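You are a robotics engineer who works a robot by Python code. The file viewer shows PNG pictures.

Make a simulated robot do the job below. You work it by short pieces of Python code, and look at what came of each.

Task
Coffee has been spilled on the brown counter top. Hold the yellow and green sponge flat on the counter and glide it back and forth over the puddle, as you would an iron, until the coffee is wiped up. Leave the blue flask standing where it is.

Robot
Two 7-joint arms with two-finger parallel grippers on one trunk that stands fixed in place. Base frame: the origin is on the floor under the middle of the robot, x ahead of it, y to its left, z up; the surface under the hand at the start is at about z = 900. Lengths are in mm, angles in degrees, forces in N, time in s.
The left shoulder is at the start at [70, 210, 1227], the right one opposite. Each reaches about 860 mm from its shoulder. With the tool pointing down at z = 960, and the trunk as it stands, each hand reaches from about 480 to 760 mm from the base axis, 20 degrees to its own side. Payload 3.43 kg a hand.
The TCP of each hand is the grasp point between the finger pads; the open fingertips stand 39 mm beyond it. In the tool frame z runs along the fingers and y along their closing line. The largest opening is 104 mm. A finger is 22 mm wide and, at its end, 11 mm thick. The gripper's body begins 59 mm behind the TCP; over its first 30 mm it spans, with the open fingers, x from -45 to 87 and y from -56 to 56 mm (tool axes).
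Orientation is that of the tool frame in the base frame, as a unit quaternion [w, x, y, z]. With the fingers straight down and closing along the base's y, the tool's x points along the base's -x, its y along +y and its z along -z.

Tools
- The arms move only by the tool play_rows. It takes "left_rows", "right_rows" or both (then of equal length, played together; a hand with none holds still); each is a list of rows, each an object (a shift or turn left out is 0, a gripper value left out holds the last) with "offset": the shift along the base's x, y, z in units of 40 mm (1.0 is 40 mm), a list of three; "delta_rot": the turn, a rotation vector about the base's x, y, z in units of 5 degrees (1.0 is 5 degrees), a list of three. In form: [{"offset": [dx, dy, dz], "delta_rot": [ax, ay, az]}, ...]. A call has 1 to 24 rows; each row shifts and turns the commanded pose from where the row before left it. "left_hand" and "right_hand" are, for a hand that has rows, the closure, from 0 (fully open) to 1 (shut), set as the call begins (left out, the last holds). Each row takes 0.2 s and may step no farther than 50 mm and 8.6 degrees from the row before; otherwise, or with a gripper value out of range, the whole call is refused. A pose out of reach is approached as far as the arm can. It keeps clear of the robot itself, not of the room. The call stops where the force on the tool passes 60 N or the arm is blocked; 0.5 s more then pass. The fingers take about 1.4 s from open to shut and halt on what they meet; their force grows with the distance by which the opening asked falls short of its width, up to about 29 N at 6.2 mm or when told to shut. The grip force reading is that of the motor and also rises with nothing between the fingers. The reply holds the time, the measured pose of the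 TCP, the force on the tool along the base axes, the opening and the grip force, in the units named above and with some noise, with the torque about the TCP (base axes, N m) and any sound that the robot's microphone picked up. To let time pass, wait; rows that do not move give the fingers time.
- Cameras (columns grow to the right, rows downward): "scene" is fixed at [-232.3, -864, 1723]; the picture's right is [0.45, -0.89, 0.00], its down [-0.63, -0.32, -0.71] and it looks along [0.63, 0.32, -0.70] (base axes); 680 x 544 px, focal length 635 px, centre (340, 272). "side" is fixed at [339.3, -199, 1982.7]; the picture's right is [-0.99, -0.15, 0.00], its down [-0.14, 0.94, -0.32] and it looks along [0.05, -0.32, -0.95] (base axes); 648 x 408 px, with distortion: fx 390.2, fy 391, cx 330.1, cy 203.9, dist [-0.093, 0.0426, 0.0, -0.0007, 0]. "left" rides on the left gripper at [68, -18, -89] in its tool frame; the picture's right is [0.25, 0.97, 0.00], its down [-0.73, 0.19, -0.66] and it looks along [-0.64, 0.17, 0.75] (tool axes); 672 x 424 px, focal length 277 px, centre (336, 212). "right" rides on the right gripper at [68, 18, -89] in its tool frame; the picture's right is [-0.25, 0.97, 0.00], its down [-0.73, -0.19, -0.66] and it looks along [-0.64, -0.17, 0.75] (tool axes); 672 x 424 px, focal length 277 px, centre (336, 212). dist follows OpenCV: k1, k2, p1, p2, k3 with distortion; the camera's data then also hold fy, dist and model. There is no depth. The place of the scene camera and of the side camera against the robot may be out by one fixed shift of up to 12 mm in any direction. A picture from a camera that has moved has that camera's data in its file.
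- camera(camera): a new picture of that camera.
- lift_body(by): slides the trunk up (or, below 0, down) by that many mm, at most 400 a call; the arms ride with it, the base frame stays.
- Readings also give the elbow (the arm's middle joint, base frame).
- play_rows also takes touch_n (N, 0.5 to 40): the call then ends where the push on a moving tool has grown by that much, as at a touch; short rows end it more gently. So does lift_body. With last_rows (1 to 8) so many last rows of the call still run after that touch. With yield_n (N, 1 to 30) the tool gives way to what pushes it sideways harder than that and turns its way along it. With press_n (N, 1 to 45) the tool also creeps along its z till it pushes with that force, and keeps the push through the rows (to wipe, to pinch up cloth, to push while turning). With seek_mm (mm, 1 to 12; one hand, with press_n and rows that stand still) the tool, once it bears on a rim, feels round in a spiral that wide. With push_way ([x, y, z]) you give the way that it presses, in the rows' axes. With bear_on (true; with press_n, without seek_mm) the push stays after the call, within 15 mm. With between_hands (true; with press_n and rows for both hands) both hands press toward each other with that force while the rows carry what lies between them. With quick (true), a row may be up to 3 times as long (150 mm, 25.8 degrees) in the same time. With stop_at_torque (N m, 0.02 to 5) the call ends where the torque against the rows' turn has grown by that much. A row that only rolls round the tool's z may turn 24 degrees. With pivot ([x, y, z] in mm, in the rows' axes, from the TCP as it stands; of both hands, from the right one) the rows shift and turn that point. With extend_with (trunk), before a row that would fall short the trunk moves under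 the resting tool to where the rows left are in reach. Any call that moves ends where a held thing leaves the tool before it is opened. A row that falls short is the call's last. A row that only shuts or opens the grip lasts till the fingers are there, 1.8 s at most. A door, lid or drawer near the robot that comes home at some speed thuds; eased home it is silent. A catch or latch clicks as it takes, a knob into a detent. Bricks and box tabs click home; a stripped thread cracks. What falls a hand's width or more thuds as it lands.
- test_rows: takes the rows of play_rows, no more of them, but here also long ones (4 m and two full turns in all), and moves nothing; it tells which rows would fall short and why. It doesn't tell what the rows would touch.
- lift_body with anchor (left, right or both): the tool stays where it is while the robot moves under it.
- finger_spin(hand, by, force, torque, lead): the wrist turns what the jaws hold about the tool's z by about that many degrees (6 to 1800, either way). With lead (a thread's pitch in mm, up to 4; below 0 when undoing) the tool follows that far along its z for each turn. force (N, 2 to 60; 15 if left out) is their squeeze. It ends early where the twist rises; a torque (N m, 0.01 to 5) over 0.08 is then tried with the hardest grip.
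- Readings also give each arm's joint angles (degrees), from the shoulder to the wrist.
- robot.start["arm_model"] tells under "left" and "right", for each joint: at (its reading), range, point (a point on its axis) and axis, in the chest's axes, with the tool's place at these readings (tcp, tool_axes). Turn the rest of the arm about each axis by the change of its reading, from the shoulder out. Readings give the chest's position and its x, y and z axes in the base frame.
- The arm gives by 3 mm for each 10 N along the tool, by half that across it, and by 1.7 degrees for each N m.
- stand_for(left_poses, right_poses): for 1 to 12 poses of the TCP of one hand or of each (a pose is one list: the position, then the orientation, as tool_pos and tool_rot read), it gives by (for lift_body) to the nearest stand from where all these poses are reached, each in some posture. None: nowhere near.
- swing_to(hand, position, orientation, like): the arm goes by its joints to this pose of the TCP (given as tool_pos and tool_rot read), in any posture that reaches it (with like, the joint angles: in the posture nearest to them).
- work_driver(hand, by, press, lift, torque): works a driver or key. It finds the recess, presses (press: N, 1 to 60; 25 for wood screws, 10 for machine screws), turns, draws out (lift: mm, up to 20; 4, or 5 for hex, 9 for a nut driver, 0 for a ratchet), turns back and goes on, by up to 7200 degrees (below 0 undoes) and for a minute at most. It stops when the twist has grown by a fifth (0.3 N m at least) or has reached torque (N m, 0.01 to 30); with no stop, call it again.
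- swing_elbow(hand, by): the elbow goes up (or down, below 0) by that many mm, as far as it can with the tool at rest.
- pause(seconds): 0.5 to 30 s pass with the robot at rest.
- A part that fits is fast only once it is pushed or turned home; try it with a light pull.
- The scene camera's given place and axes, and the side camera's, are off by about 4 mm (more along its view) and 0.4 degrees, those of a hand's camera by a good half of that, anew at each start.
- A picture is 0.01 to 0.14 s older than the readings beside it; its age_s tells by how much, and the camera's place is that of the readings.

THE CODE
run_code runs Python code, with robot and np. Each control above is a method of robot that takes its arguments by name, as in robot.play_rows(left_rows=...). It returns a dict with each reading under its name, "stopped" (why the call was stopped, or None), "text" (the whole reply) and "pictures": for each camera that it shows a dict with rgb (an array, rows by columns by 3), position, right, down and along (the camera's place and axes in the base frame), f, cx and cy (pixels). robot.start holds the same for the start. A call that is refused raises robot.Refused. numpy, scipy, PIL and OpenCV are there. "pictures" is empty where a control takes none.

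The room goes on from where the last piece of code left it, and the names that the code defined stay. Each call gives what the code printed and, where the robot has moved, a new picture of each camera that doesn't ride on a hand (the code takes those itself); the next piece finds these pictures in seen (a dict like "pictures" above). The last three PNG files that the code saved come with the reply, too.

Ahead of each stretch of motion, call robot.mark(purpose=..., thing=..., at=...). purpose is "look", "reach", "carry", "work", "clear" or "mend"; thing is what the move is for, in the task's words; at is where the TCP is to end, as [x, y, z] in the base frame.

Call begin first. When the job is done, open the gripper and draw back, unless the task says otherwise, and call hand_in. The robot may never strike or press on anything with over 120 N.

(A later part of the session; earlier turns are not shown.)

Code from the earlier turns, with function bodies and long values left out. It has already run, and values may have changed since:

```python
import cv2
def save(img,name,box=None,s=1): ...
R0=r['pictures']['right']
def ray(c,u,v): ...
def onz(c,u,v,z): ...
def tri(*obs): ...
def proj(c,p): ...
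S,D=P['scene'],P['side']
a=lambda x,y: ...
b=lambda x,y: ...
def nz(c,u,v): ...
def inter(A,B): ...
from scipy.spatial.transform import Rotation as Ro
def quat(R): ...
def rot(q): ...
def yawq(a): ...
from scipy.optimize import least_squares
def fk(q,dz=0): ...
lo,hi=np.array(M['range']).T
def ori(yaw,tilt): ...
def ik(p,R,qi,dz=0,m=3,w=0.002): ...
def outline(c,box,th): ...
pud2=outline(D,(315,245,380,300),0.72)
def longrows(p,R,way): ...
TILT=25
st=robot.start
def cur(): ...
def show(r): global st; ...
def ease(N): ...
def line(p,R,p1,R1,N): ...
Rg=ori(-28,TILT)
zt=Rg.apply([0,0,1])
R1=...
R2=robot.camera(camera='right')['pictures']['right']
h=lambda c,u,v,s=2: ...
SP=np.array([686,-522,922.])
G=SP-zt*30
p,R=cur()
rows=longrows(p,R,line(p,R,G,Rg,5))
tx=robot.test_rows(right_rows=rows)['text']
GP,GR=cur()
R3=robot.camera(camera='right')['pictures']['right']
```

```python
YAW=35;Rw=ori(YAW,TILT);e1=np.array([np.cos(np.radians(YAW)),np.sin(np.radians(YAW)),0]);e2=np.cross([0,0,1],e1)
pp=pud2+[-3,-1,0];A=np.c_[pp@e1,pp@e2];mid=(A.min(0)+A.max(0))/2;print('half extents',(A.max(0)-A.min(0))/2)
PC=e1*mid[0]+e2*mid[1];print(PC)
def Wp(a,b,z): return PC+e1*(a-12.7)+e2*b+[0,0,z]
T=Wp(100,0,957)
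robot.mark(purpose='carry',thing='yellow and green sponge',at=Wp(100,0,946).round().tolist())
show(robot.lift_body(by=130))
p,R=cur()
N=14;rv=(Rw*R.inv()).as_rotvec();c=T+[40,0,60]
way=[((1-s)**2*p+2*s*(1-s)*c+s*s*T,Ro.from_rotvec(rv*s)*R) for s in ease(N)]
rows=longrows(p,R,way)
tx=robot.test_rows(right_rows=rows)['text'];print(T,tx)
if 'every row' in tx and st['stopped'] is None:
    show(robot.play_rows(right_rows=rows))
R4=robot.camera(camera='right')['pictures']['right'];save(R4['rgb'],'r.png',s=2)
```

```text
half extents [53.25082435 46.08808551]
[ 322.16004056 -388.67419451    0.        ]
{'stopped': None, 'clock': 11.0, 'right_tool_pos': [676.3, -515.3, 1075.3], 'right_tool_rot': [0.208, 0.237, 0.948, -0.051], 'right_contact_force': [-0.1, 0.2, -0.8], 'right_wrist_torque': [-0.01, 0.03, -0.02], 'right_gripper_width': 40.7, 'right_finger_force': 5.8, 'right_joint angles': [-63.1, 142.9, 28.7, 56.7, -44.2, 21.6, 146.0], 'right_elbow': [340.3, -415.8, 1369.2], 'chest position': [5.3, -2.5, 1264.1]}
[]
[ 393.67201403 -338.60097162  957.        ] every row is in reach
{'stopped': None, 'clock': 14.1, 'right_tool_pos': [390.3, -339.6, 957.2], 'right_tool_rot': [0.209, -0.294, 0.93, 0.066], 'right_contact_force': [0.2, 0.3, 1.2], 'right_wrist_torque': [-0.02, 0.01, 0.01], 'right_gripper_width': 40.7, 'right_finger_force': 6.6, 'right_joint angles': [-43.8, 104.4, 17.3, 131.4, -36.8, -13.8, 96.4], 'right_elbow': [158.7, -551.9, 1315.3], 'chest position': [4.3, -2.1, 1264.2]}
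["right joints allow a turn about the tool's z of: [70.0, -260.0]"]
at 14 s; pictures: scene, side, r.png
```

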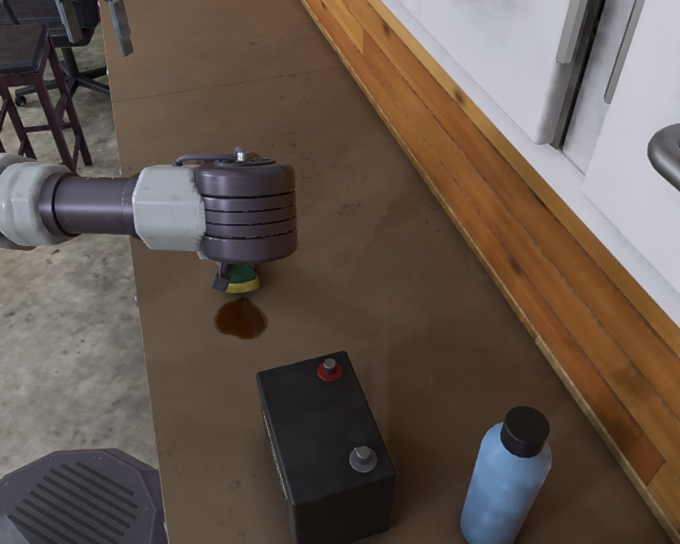

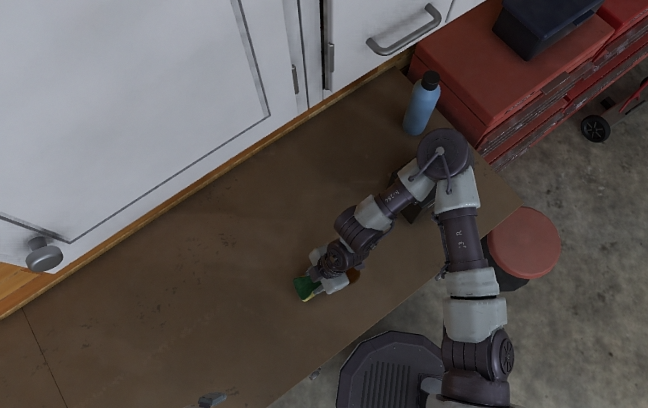

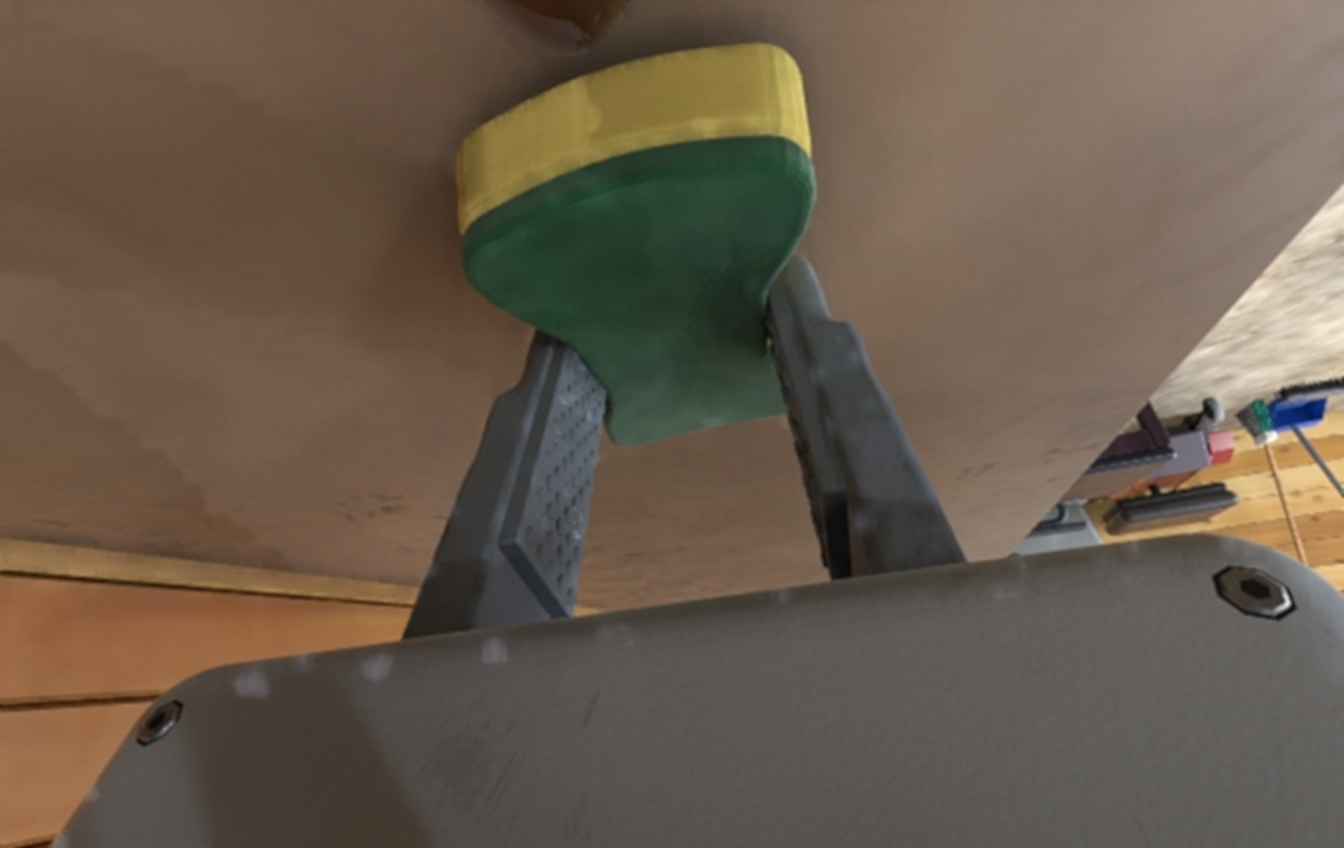

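```python
print(onz(*h(R4,580,52),900))
p,R=cur();T=np.array([p[0],p[1],944.])
robot.mark(purpose='carry',thing='yellow and green sponge',at=T.round().tolist())
show(robot.play_rows(right_rows=longrows(p,R,line(p,R,T,R,4)),touch_n=7))
R5=robot.camera(camera='right')['pictures']['right'];save(R5['rgb'],'r.png',s=2)
save(robot.camera(camera='scene')['pictures']['scene']['rgb'],'a.png',(190,250,300,360),8)
```

```text
[ 364.26332185 -361.31487815  900.        ]
{'stopped': None, 'clock': 15.2, 'right_tool_pos': [391.7, -337.9, 945.1], 'right_tool_rot': [0.209, -0.293, 0.931, 0.065], 'right_contact_force': [0.7, -0.2, 1.6], 'right_wrist_torque': [-0.03, 0.02, 0.02], 'right_gripper_width': 40.7, 'right_finger_force': 5.6, 'right_joint angles': [-47.5, 105.5, 17.7, 130.4, -33.6, -14.9, 95.3], 'right_elbow': [166.0, -548.2, 1311.6], 'chest position': [4.3, -2.0, 1264.3]}
["right joints allow a turn about the tool's z of: [70.0, -260.0]"]
at 15 s; pictures: scene, side, r.png, a.png
```

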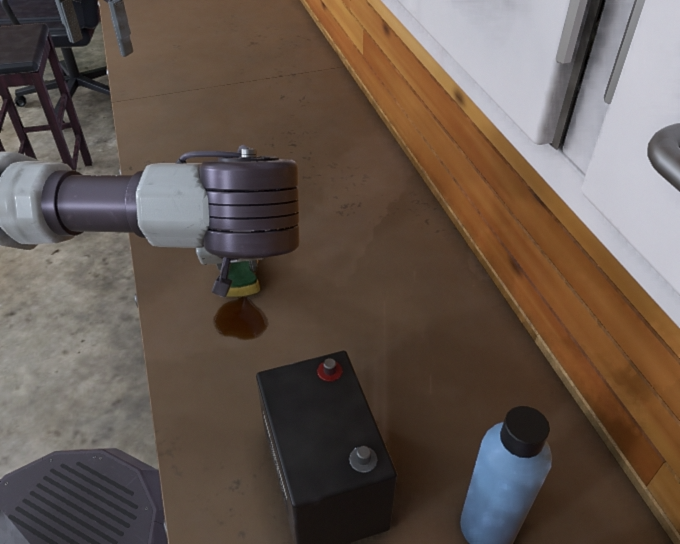

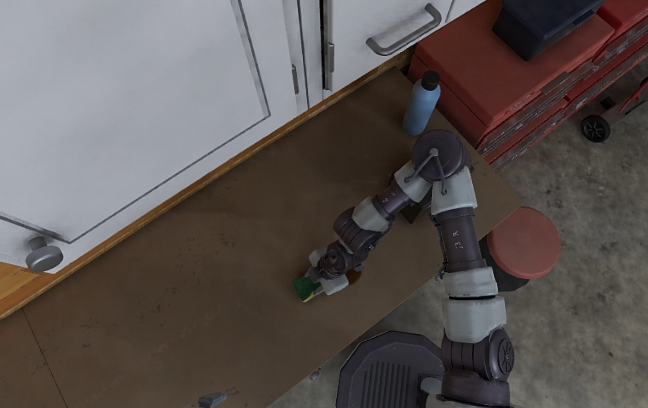

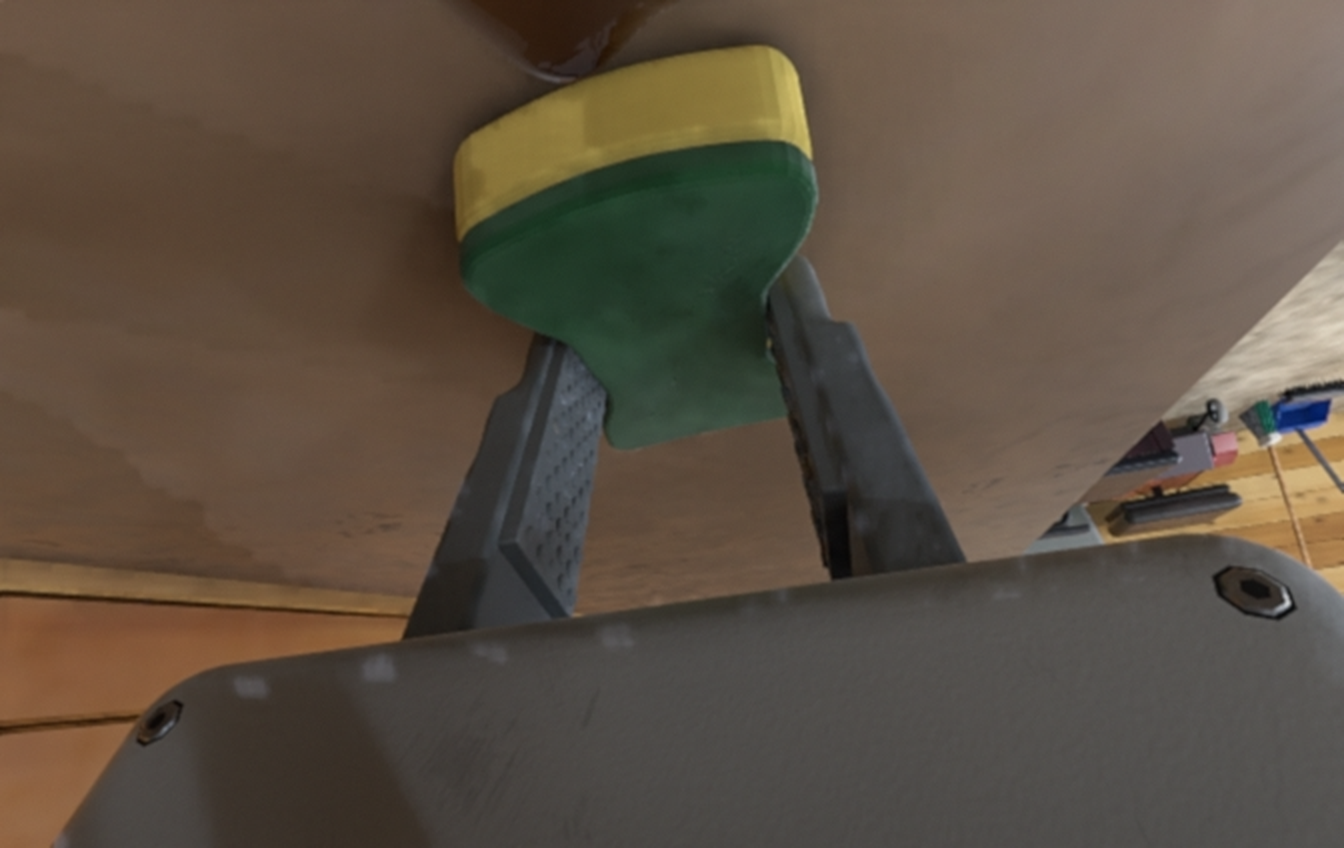

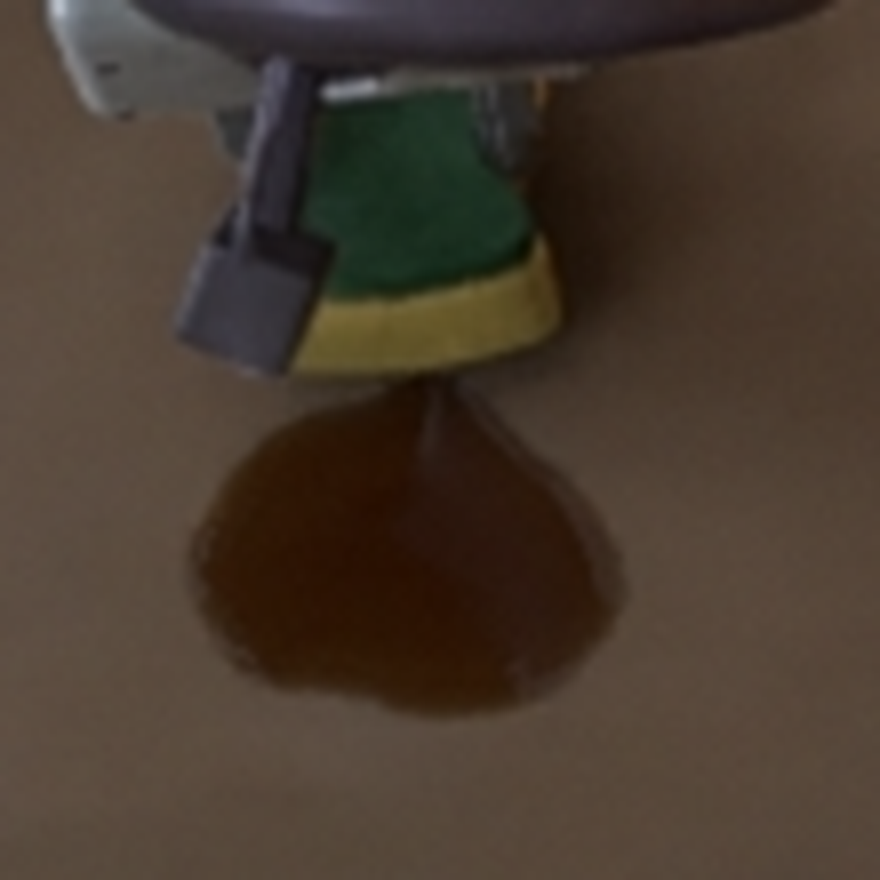

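```python
def strokes(pts,Ns,press=3,go=True):
    p,R=cur();way=[];a=p
    for (u,v),N in zip(pts,Ns):
        b_=Wp(u,v,p[2]);way+=line(a,R,b_,R,N);a=b_
    rows=longrows(p,R,way)
    tx=robot.test_rows(right_rows=rows)['text'];print(tx)
    if 'every row' in tx and go:
        robot.mark(purpose='work',thing='coffee puddle',at=a.round().tolist())
        show(robot.play_rows(right_rows=rows,press_n=press,push_way=[0,0,-1]))
def look():
    global RC,SC,DC
    RC=robot.camera(camera='right')['pictures']['right'];save(RC['rgb'],'r.png',s=2)
    SC=robot.camera(camera='scene')['pictures']['scene'];save(SC['rgb'],'a.png',(170,250,320,400),6)
    DC=robot.camera(camera='side')['pictures']['side'];save(DC['rgb'],'b.png',(280,220,400,320),7)
strokes([(-45,0),(100,0)],[12,12]);look()
```

```text
every row is in reach
{'stopped': None, 'clock': 20.6, 'right_tool_pos': [394.2, -339.3, 943.8], 'right_tool_rot': [0.207, -0.292, 0.931, 0.064], 'right_contact_force': [-0.9, -0.7, 2.8], 'right_wrist_torque': [0.02, 0.01, -0.04], 'right_gripper_width': 40.7, 'right_finger_force': 5.3, 'right_joint angles': [13.9, 72.3, -15.0, 128.9, -74.9, -16.6, 92.9], 'right_elbow': [123.9, -544.2, 1160.6], 'chest position': [3.7, -2.6, 1264.1]}
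["right joints allow a turn about the tool's z of: [80.0, -260.0]"]
at 21 s; pictures: scene, side, r.png, a.png, b.png
```

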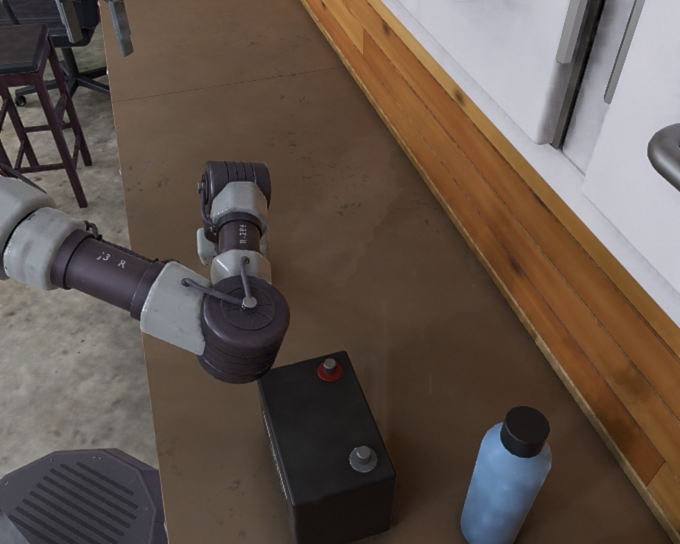

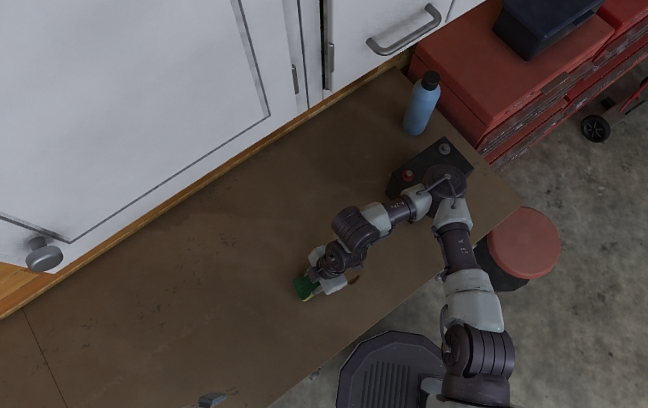

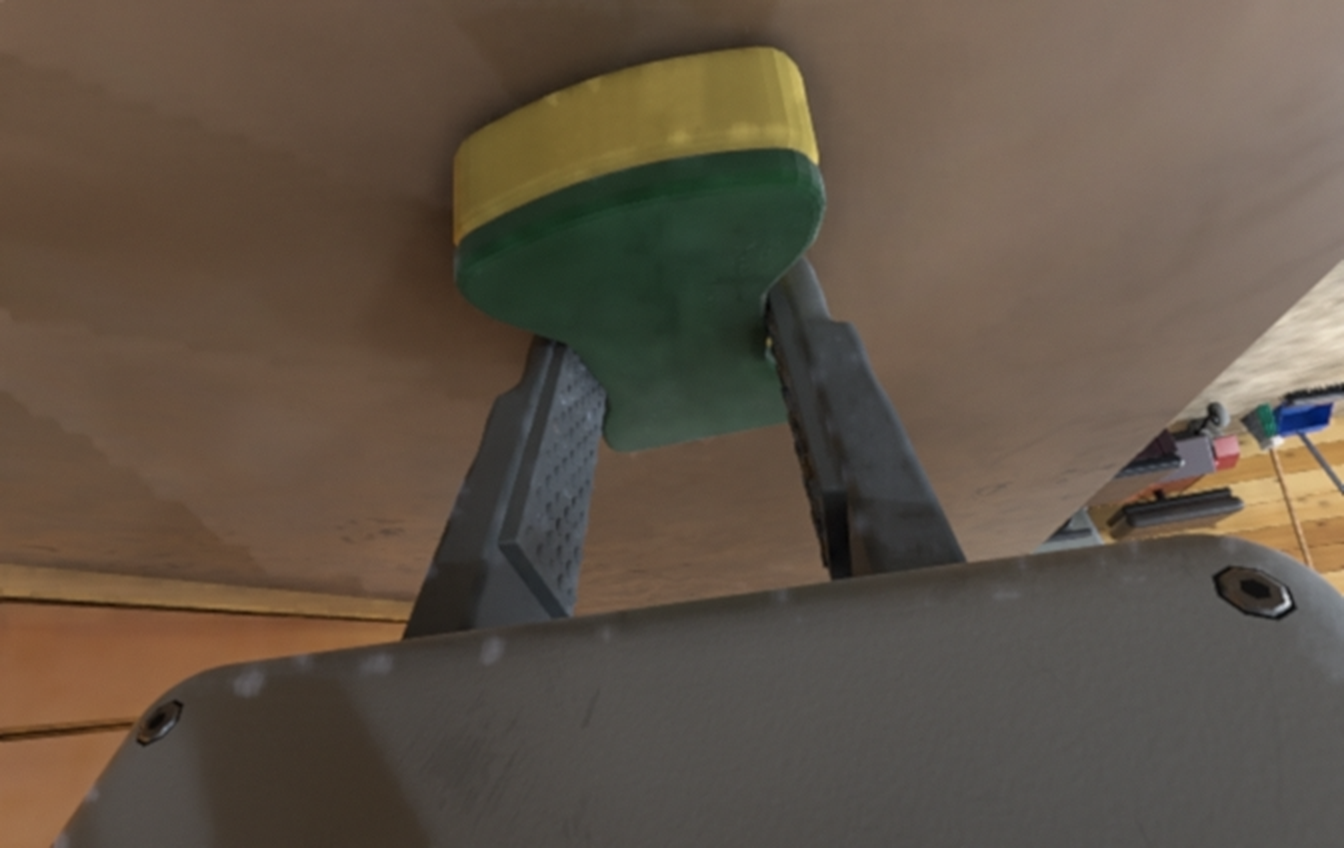

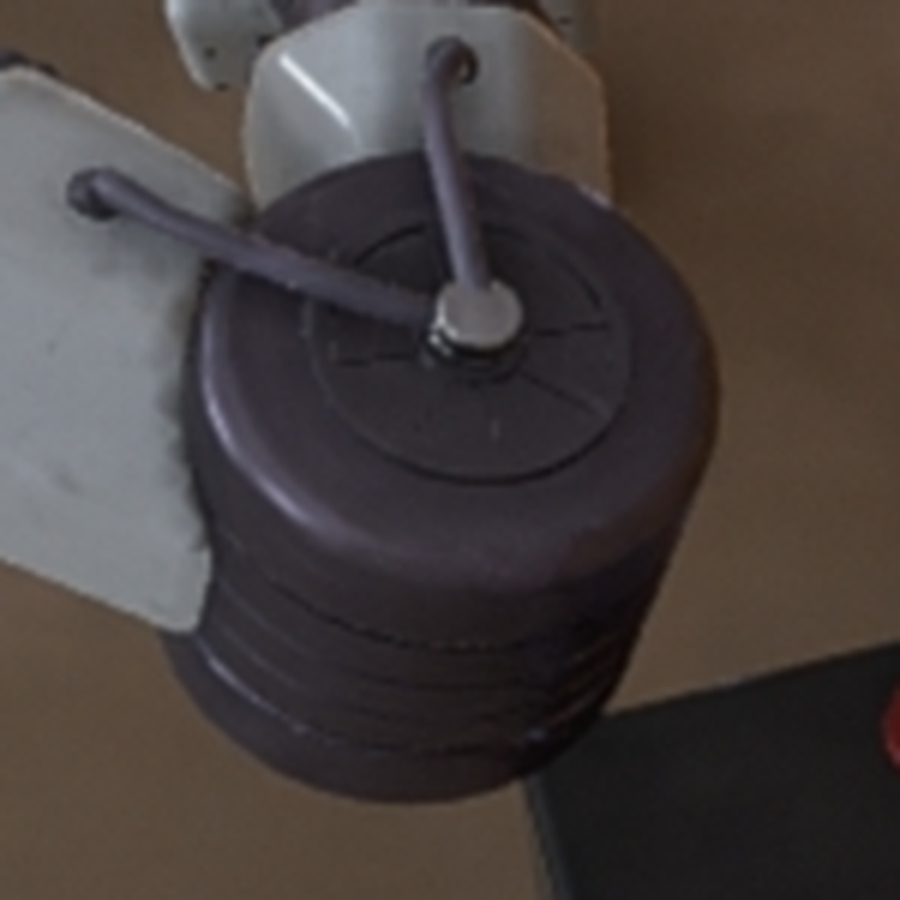

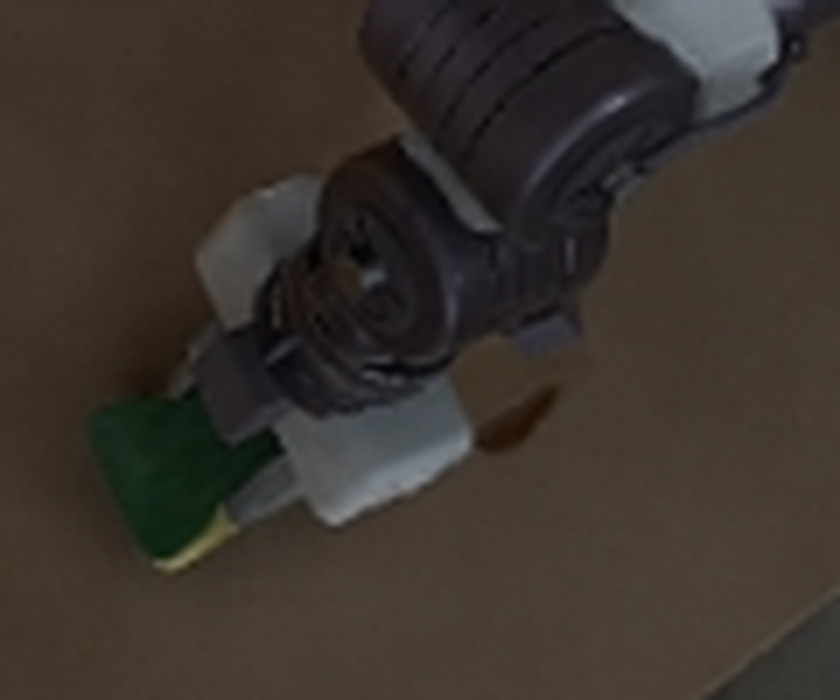

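```python
def shift(a,b,box):
    x0,y0,x1,y1=box;g=lambda c:cv2.cvtColor(c['rgb'][y0:y1,x0:x1].astype(np.uint8),cv2.COLOR_RGB2GRAY).astype(np.float32)
    return np.round(cv2.phaseCorrelate(g(a),g(b),cv2.createHanningWindow((x1-x0,y1-y0),cv2.CV_32F))[0],2)
print('battery',shift(S,SC,(300,340,364,404)),shift(S,SC,(330,430,410,510)),'flask',shift(S,SC,(470,396,570,496)))
for u,v in [(475,443),(557,385),(500,455)]:
    x=onz(D,280+u/7-.5,220+v/7-.5,900)+[-3,-1,0]-PC;print(round(x@e1),round(x@e2))
p,R=cur()
# least-motion tracking from several elbow heights
def track(q,path,dz):
    out=[]
    for x in path:
        for it in range(2):
            pts,Rq=fk(q,dz);err=np.r_[x-pts[7],(R*Rq.inv()).as_rotvec()*200];J=np.zeros((6,7))
            for i in range(7):
                d=np.zeros(7);d[i]=.01;p2,R2_=fk(q+d,dz);J[:,i]=np.r_[p2[7]-pts[7],(R2_*Rq.inv()).as_rotvec()*200]/.01
            q=q+np.linalg.pinv(J)@err
        out.append((q.copy(),fk(q,dz)[0][3]))
    return out
def with_elbow(z,dz,qi):
    def f(q):
        pts,Rq=fk(q,dz);return np.r_[pts[-1]-p,np.degrees((Rq*R.inv()).as_rotvec())*3,(pts[3][2]-z)*.2]
    s=least_squares(f,np.clip(qi,lo+1,hi-1),bounds=(lo,hi));return s.x,np.linalg.norm(s.fun)
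q=np.array(st['right_joint angles'])
for z in range(1160,1460,25):
    q,e=with_elbow(z,38,q)
    o=track(q,[Wp(a,0,944) for a in np.linspace(100,-45,15)],38)
    print(z,q.round(),round(e,1),'->',o[-1][0].round(),o[-1][1].round())
```

```text
battery [-0.09 -0.08] [0.02 0.04] flask [-0.01 -0.  ]
14 40
-26 34
7 48
1160 [ 14.  72. -15. 128. -74. -16.  92.] 0.0 -> [  2. 115. -60. 132.  -5.  -5.  72.] [  82. -543. 1388.]
1185 [ 20.  77. -26. 128. -68. -16.  92.] 0.0 -> [  6. 113. -62. 132.  -8.  -5.  72.] [  72. -546. 1382.]
1210 [ 34.  80. -44. 128. -61. -15.  93.] 0.0 -> [ 22. 111. -69. 132. -18.  -5.  72.] [  43. -551. 1361.]
1235 [ 61.  83. -77. 128. -55. -15.  93.] 0.0 -> [ 54. 109. -88. 132. -34.  -5.  71.] [   2. -556. 1314.]
1260 [  97.   82. -117.  129.  -48.  -15.   94.] 0.0 -> [  97.  112. -113.  132.  -55.   -6.   71.] [ -32. -550. 1239.]
1285 [ 120.   79. -144.  129.  -41.  -14.   94.] 0.0 -> [ 122.  117. -124.  132.  -72.   -6.   71.] [ -39. -537. 1176.]
1310 [ 121.   78. -147.  129.  -40.  -14.   95.] 4.2 -> [ 124.  118. -124.  132.  -73.   -6.   71.] [ -39. -535. 1170.]
1335 [ 121.   77. -147.  129.  -40.  -14.   95.] 9.0 -> [ 124.  118. -124.  132.  -73.   -6.   71.] [ -39. -535. 1170.]
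1360 [ 121.   77. -147.  129.  -41.  -14.   96.] 13.8 -> [ 124.  118. -124.  132.  -73.   -6.   71.] [ -39. -535. 1170.]
1385 [ 121.   76. -147.  129.  -41.  -14.   96.] 18.7 -> [ 124.  118. -124.  132.  -74.   -6.   71.] [ -39. -535. 1170.]
1410 [ 121.   76. -147.  129.  -41.  -14.   97.] 23.5 -> [ 124.  118. -124.  132.  -74.   -6.   71.] [ -39. -535. 1169.]
1435 [ 122.   75. -147.  129.  -41.  -14.   97.] 28.3 -> [ 124.  118. -124.  132.  -74.   -6.   71.] [ -39. -535. 1169.]
at 21 s; pictures: none, as the robot has not moved
```

```python
robot.mark(purpose='work',thing='coffee puddle',at=cur()[0].round().tolist())
show(robot.swing_elbow(hand='right',by=90))
if st['right_elbow'][2]>1225 and st['stopped'] is None:
    p,R=cur();T=Wp(-38,32,p[2]);c=Wp(85,40,p[2])
    way=[((1-s)**2*p+2*s*(1-s)*c+s*s*T,R) for s in ease(12)]
    rows=longrows(p,R,way);tx=robot.test_rows(right_rows=rows)['text'];print(tx)
    if 'every row' in tx:
        robot.mark(purpose='work',thing='coffee puddle',at=T.round().tolist())
        show(robot.play_rows(right_rows=rows,press_n=3,push_way=[0,0,-1]))
look()
```

```text
{'stopped': None, 'clock': 22.6, 'right_tool_pos': [394.0, -339.1, 943.6], 'right_tool_rot': [0.206, -0.292, 0.932, 0.065], 'right_contact_force': [-0.9, -1.7, 3.2], 'right_wrist_torque': [-0.03, 0.03, -0.01], 'right_gripper_width': 40.7, 'right_finger_force': 5.5, 'right_joint angles': [71.7, 83.0, -88.1, 129.3, -53.1, -15.4, 94.0], 'right_elbow': [138.7, -557.9, 1242.8], 'chest position': [3.8, -2.5, 1263.9]}
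[]
every row is in reach
{'stopped': None, 'clock': 25.5, 'right_tool_pos': [264.2, -390.5, 943.0], 'right_tool_rot': [0.207, -0.293, 0.931, 0.066], 'right_contact_force': [1.5, -0.2, 2.9], 'right_wrist_torque': [0.04, -0.06, 0.0], 'right_gripper_width': 40.7, 'right_finger_force': 6.0, 'right_joint angles': [63.0, 108.6, -95.8, 138.8, -36.4, -11.7, 74.1], 'right_elbow': [-5.2, -556.2, 1302.1], 'chest position': [3.3, -2.3, 1264.0]}
["right joints allow a turn about the tool's z of: [90.0, -240.0]"]
at 26 s; pictures: scene, side, r.png, a.png, b.png
```

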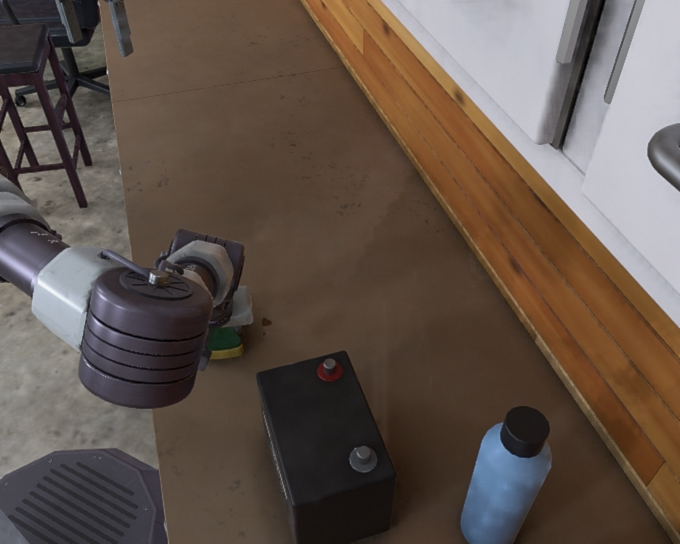

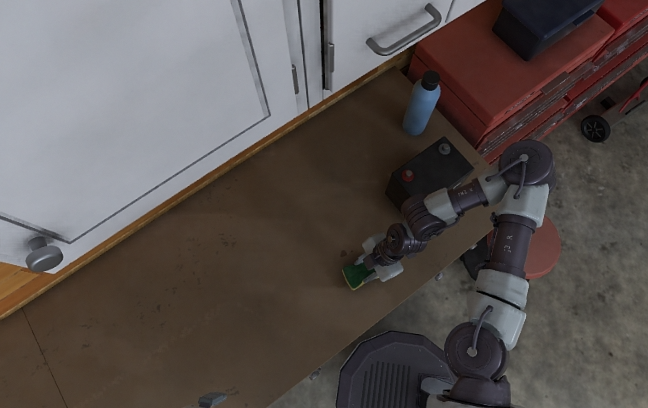

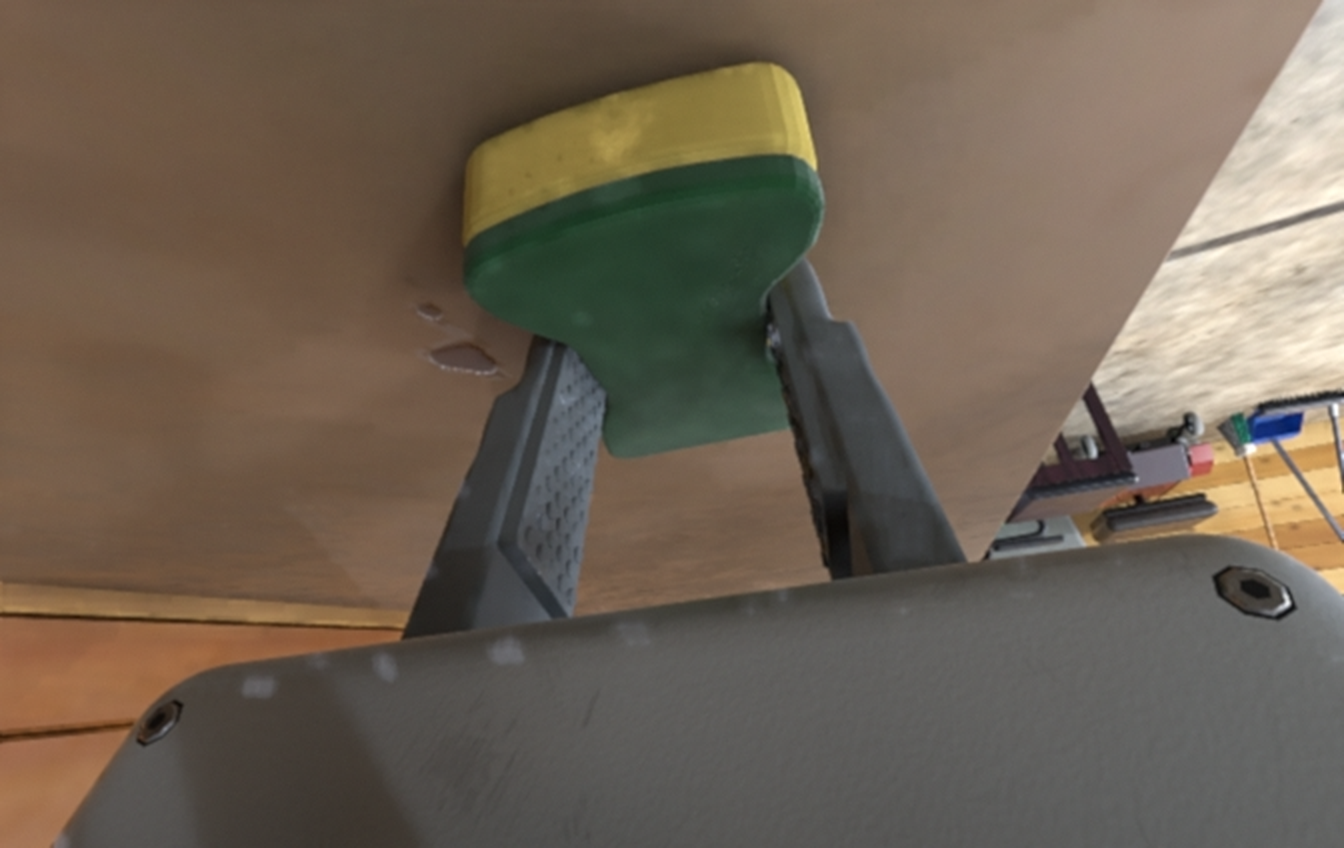

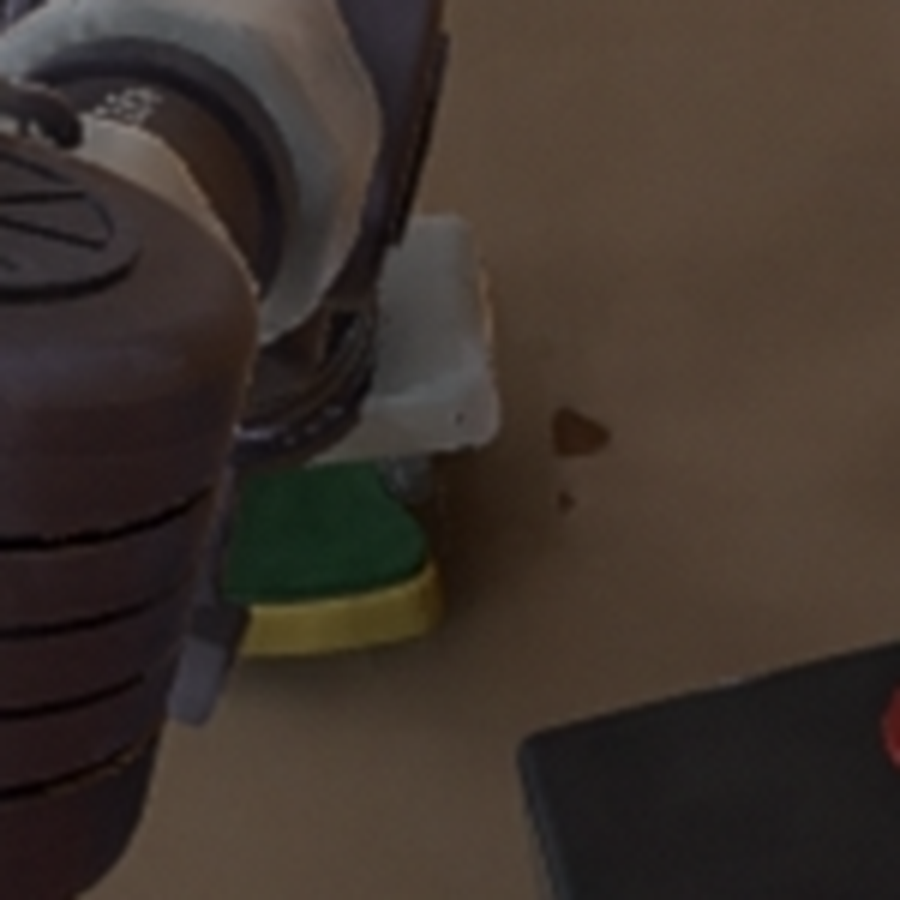

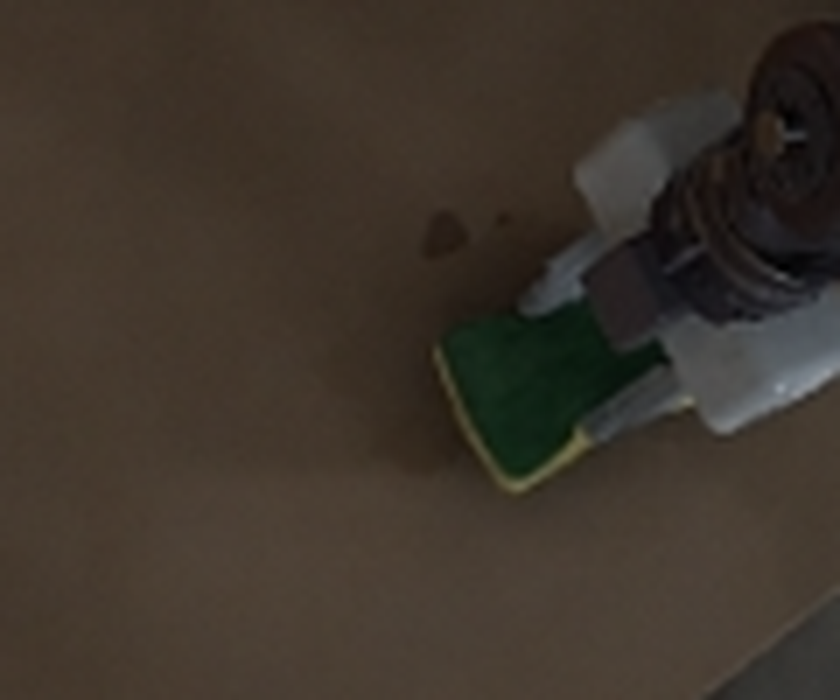

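```python
for u,v in [(463,358),(429,311)]:
    x=onz(*h(RC,u,v),900)-PC;print(round(x@e1),round(x@e2))
def curves(segs,press=3):
    p,R=cur();a=p;way=[]
    for cc,e,N in segs:
        c=Wp(*cc,p[2]);T=Wp(*e,p[2])
        way+=[((1-s)**2*a+2*s*(1-s)*c+s*s*T,R) for s in ease(N)];a=T
    rows=longrows(p,R,way);tx=robot.test_rows(right_rows=rows)['text'];print(tx)
    if 'every row' in tx:
        robot.mark(purpose='work',thing='coffee puddle',at=a.round().tolist())
        show(robot.play_rows(right_rows=rows,press_n=press,push_way=[0,0,-1]))
curves([((35,38),(55,0),9),((35,-40),(-35,-36),9)]);look()
```

```text
-19 -37
-43 -32
every row is in reach
{'stopped': None, 'clock': 29.5, 'right_tool_pos': [301.5, -445.8, 943.0], 'right_tool_rot': [0.208, -0.293, 0.931, 0.065], 'right_contact_force': [2.2, 0.3, 2.1], 'right_wrist_torque': [0.01, -0.09, 0.01], 'right_gripper_width': 40.7, 'right_finger_force': 5.8, 'right_joint angles': [61.2, 106.1, -89.2, 125.9, -39.2, -1.2, 70.7], 'right_elbow': [7.8, -556.5, 1299.9], 'chest position': [3.3, -2.5, 1264.0]}
["right joints allow a turn about the tool's z of: [100.0, -240.0]"]
at 30 s; pictures: scene, side, r.png, a.png, b.png
```

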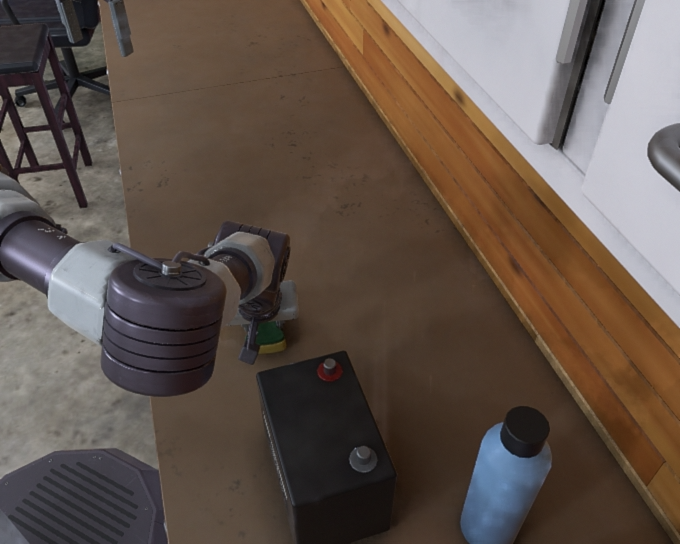

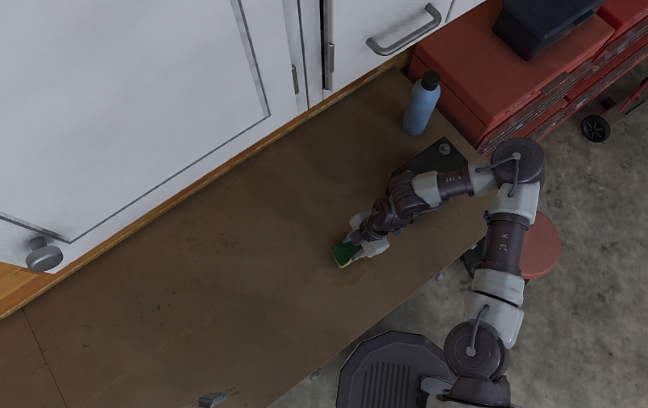

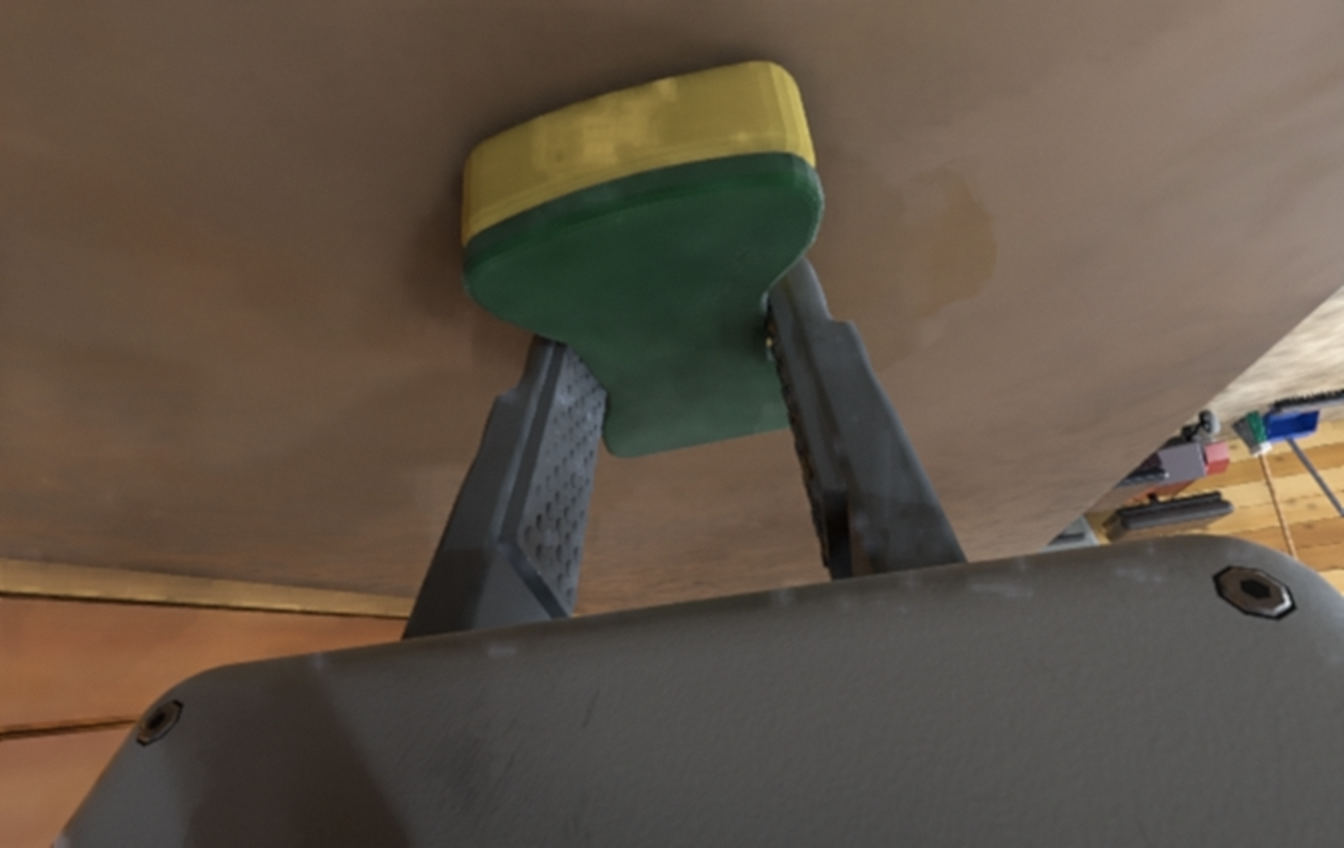

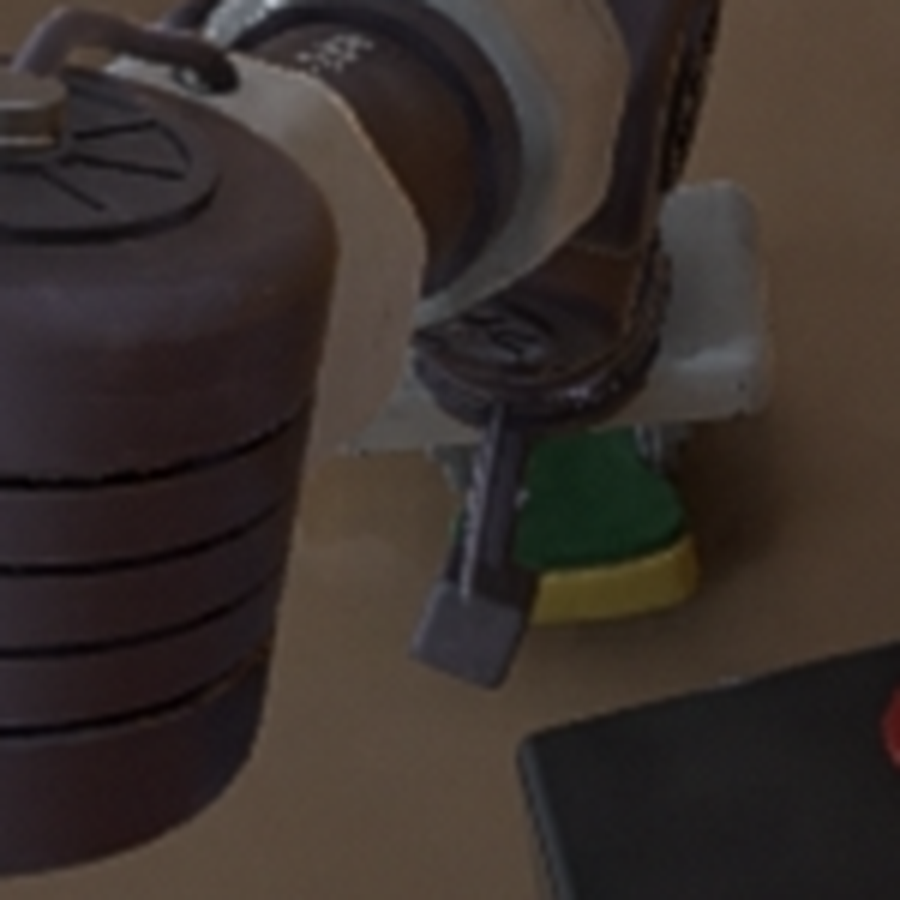

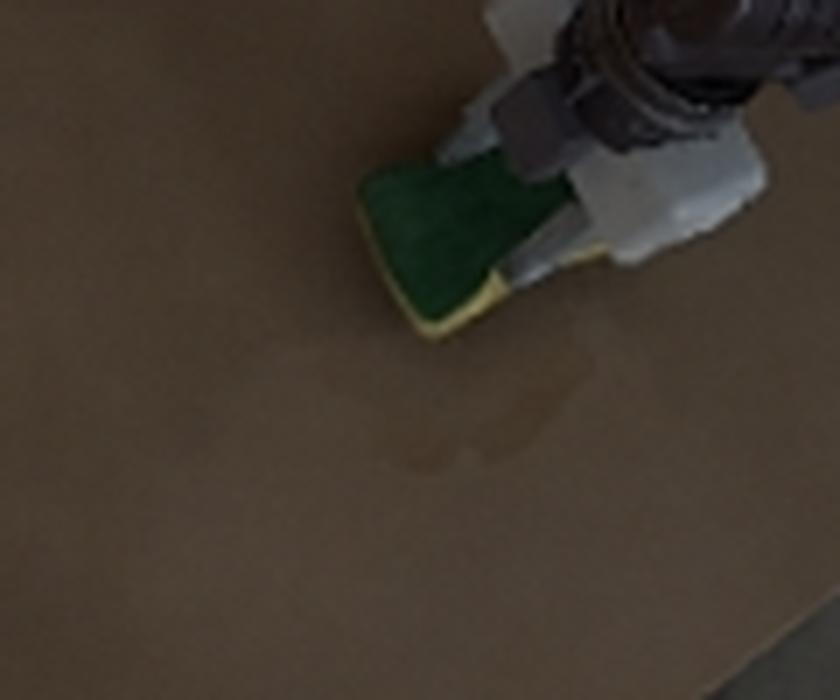

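```python
strokes([(55,-32),(-38,-26),(55,-12),(-38,4)],[6]*4,press=3.5)
if st['right_elbow'][2]>1240 and st['stopped'] is None and st['right_tool_pos'][2]>941:
    strokes([(55,24),(-36,32),(55,34),(-36,32)],[6]*4,press=3.5)
look()
```

```text
every row is in reach
{'stopped': None, 'clock': 34.7, 'right_tool_pos': [280.7, -415.2, 942.4], 'right_tool_rot': [0.208, -0.292, 0.931, 0.064], 'right_contact_force': [0.8, 1.3, 2.6], 'right_wrist_torque': [0.04, -0.03, -0.01], 'right_gripper_width': 40.7, 'right_finger_force': 6.3, 'right_joint angles': [54.6, 107.8, -88.2, 133.5, -34.0, -7.2, 72.7], 'right_elbow': [4.7, -556.2, 1311.8], 'chest position': [3.2, -2.3, 1264.0]}
["right joints allow a turn about the tool's z of: [100.0, -240.0]"]
every row is in reach
{'stopped': None, 'clock': 40.0, 'right_tool_pos': [263.0, -390.1, 942.8], 'right_tool_rot': [0.208, -0.293, 0.931, 0.065], 'right_contact_force': [1.7, 0.8, 2.6], 'right_wrist_torque': [0.0, -0.05, 0.0], 'right_gripper_width': 40.7, 'right_finger_force': 6.1, 'right_joint angles': [48.3, 108.4, -86.9, 138.9, -29.4, -12.2, 73.5], 'right_elbow': [9.5, -557.3, 1322.7], 'chest position': [3.4, -2.1, 1264.0]}
["right joints allow a turn about the tool's z of: [100.0, -240.0]"]
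at 40 s; pictures: scene, side, r.png, a.png, b.png
```

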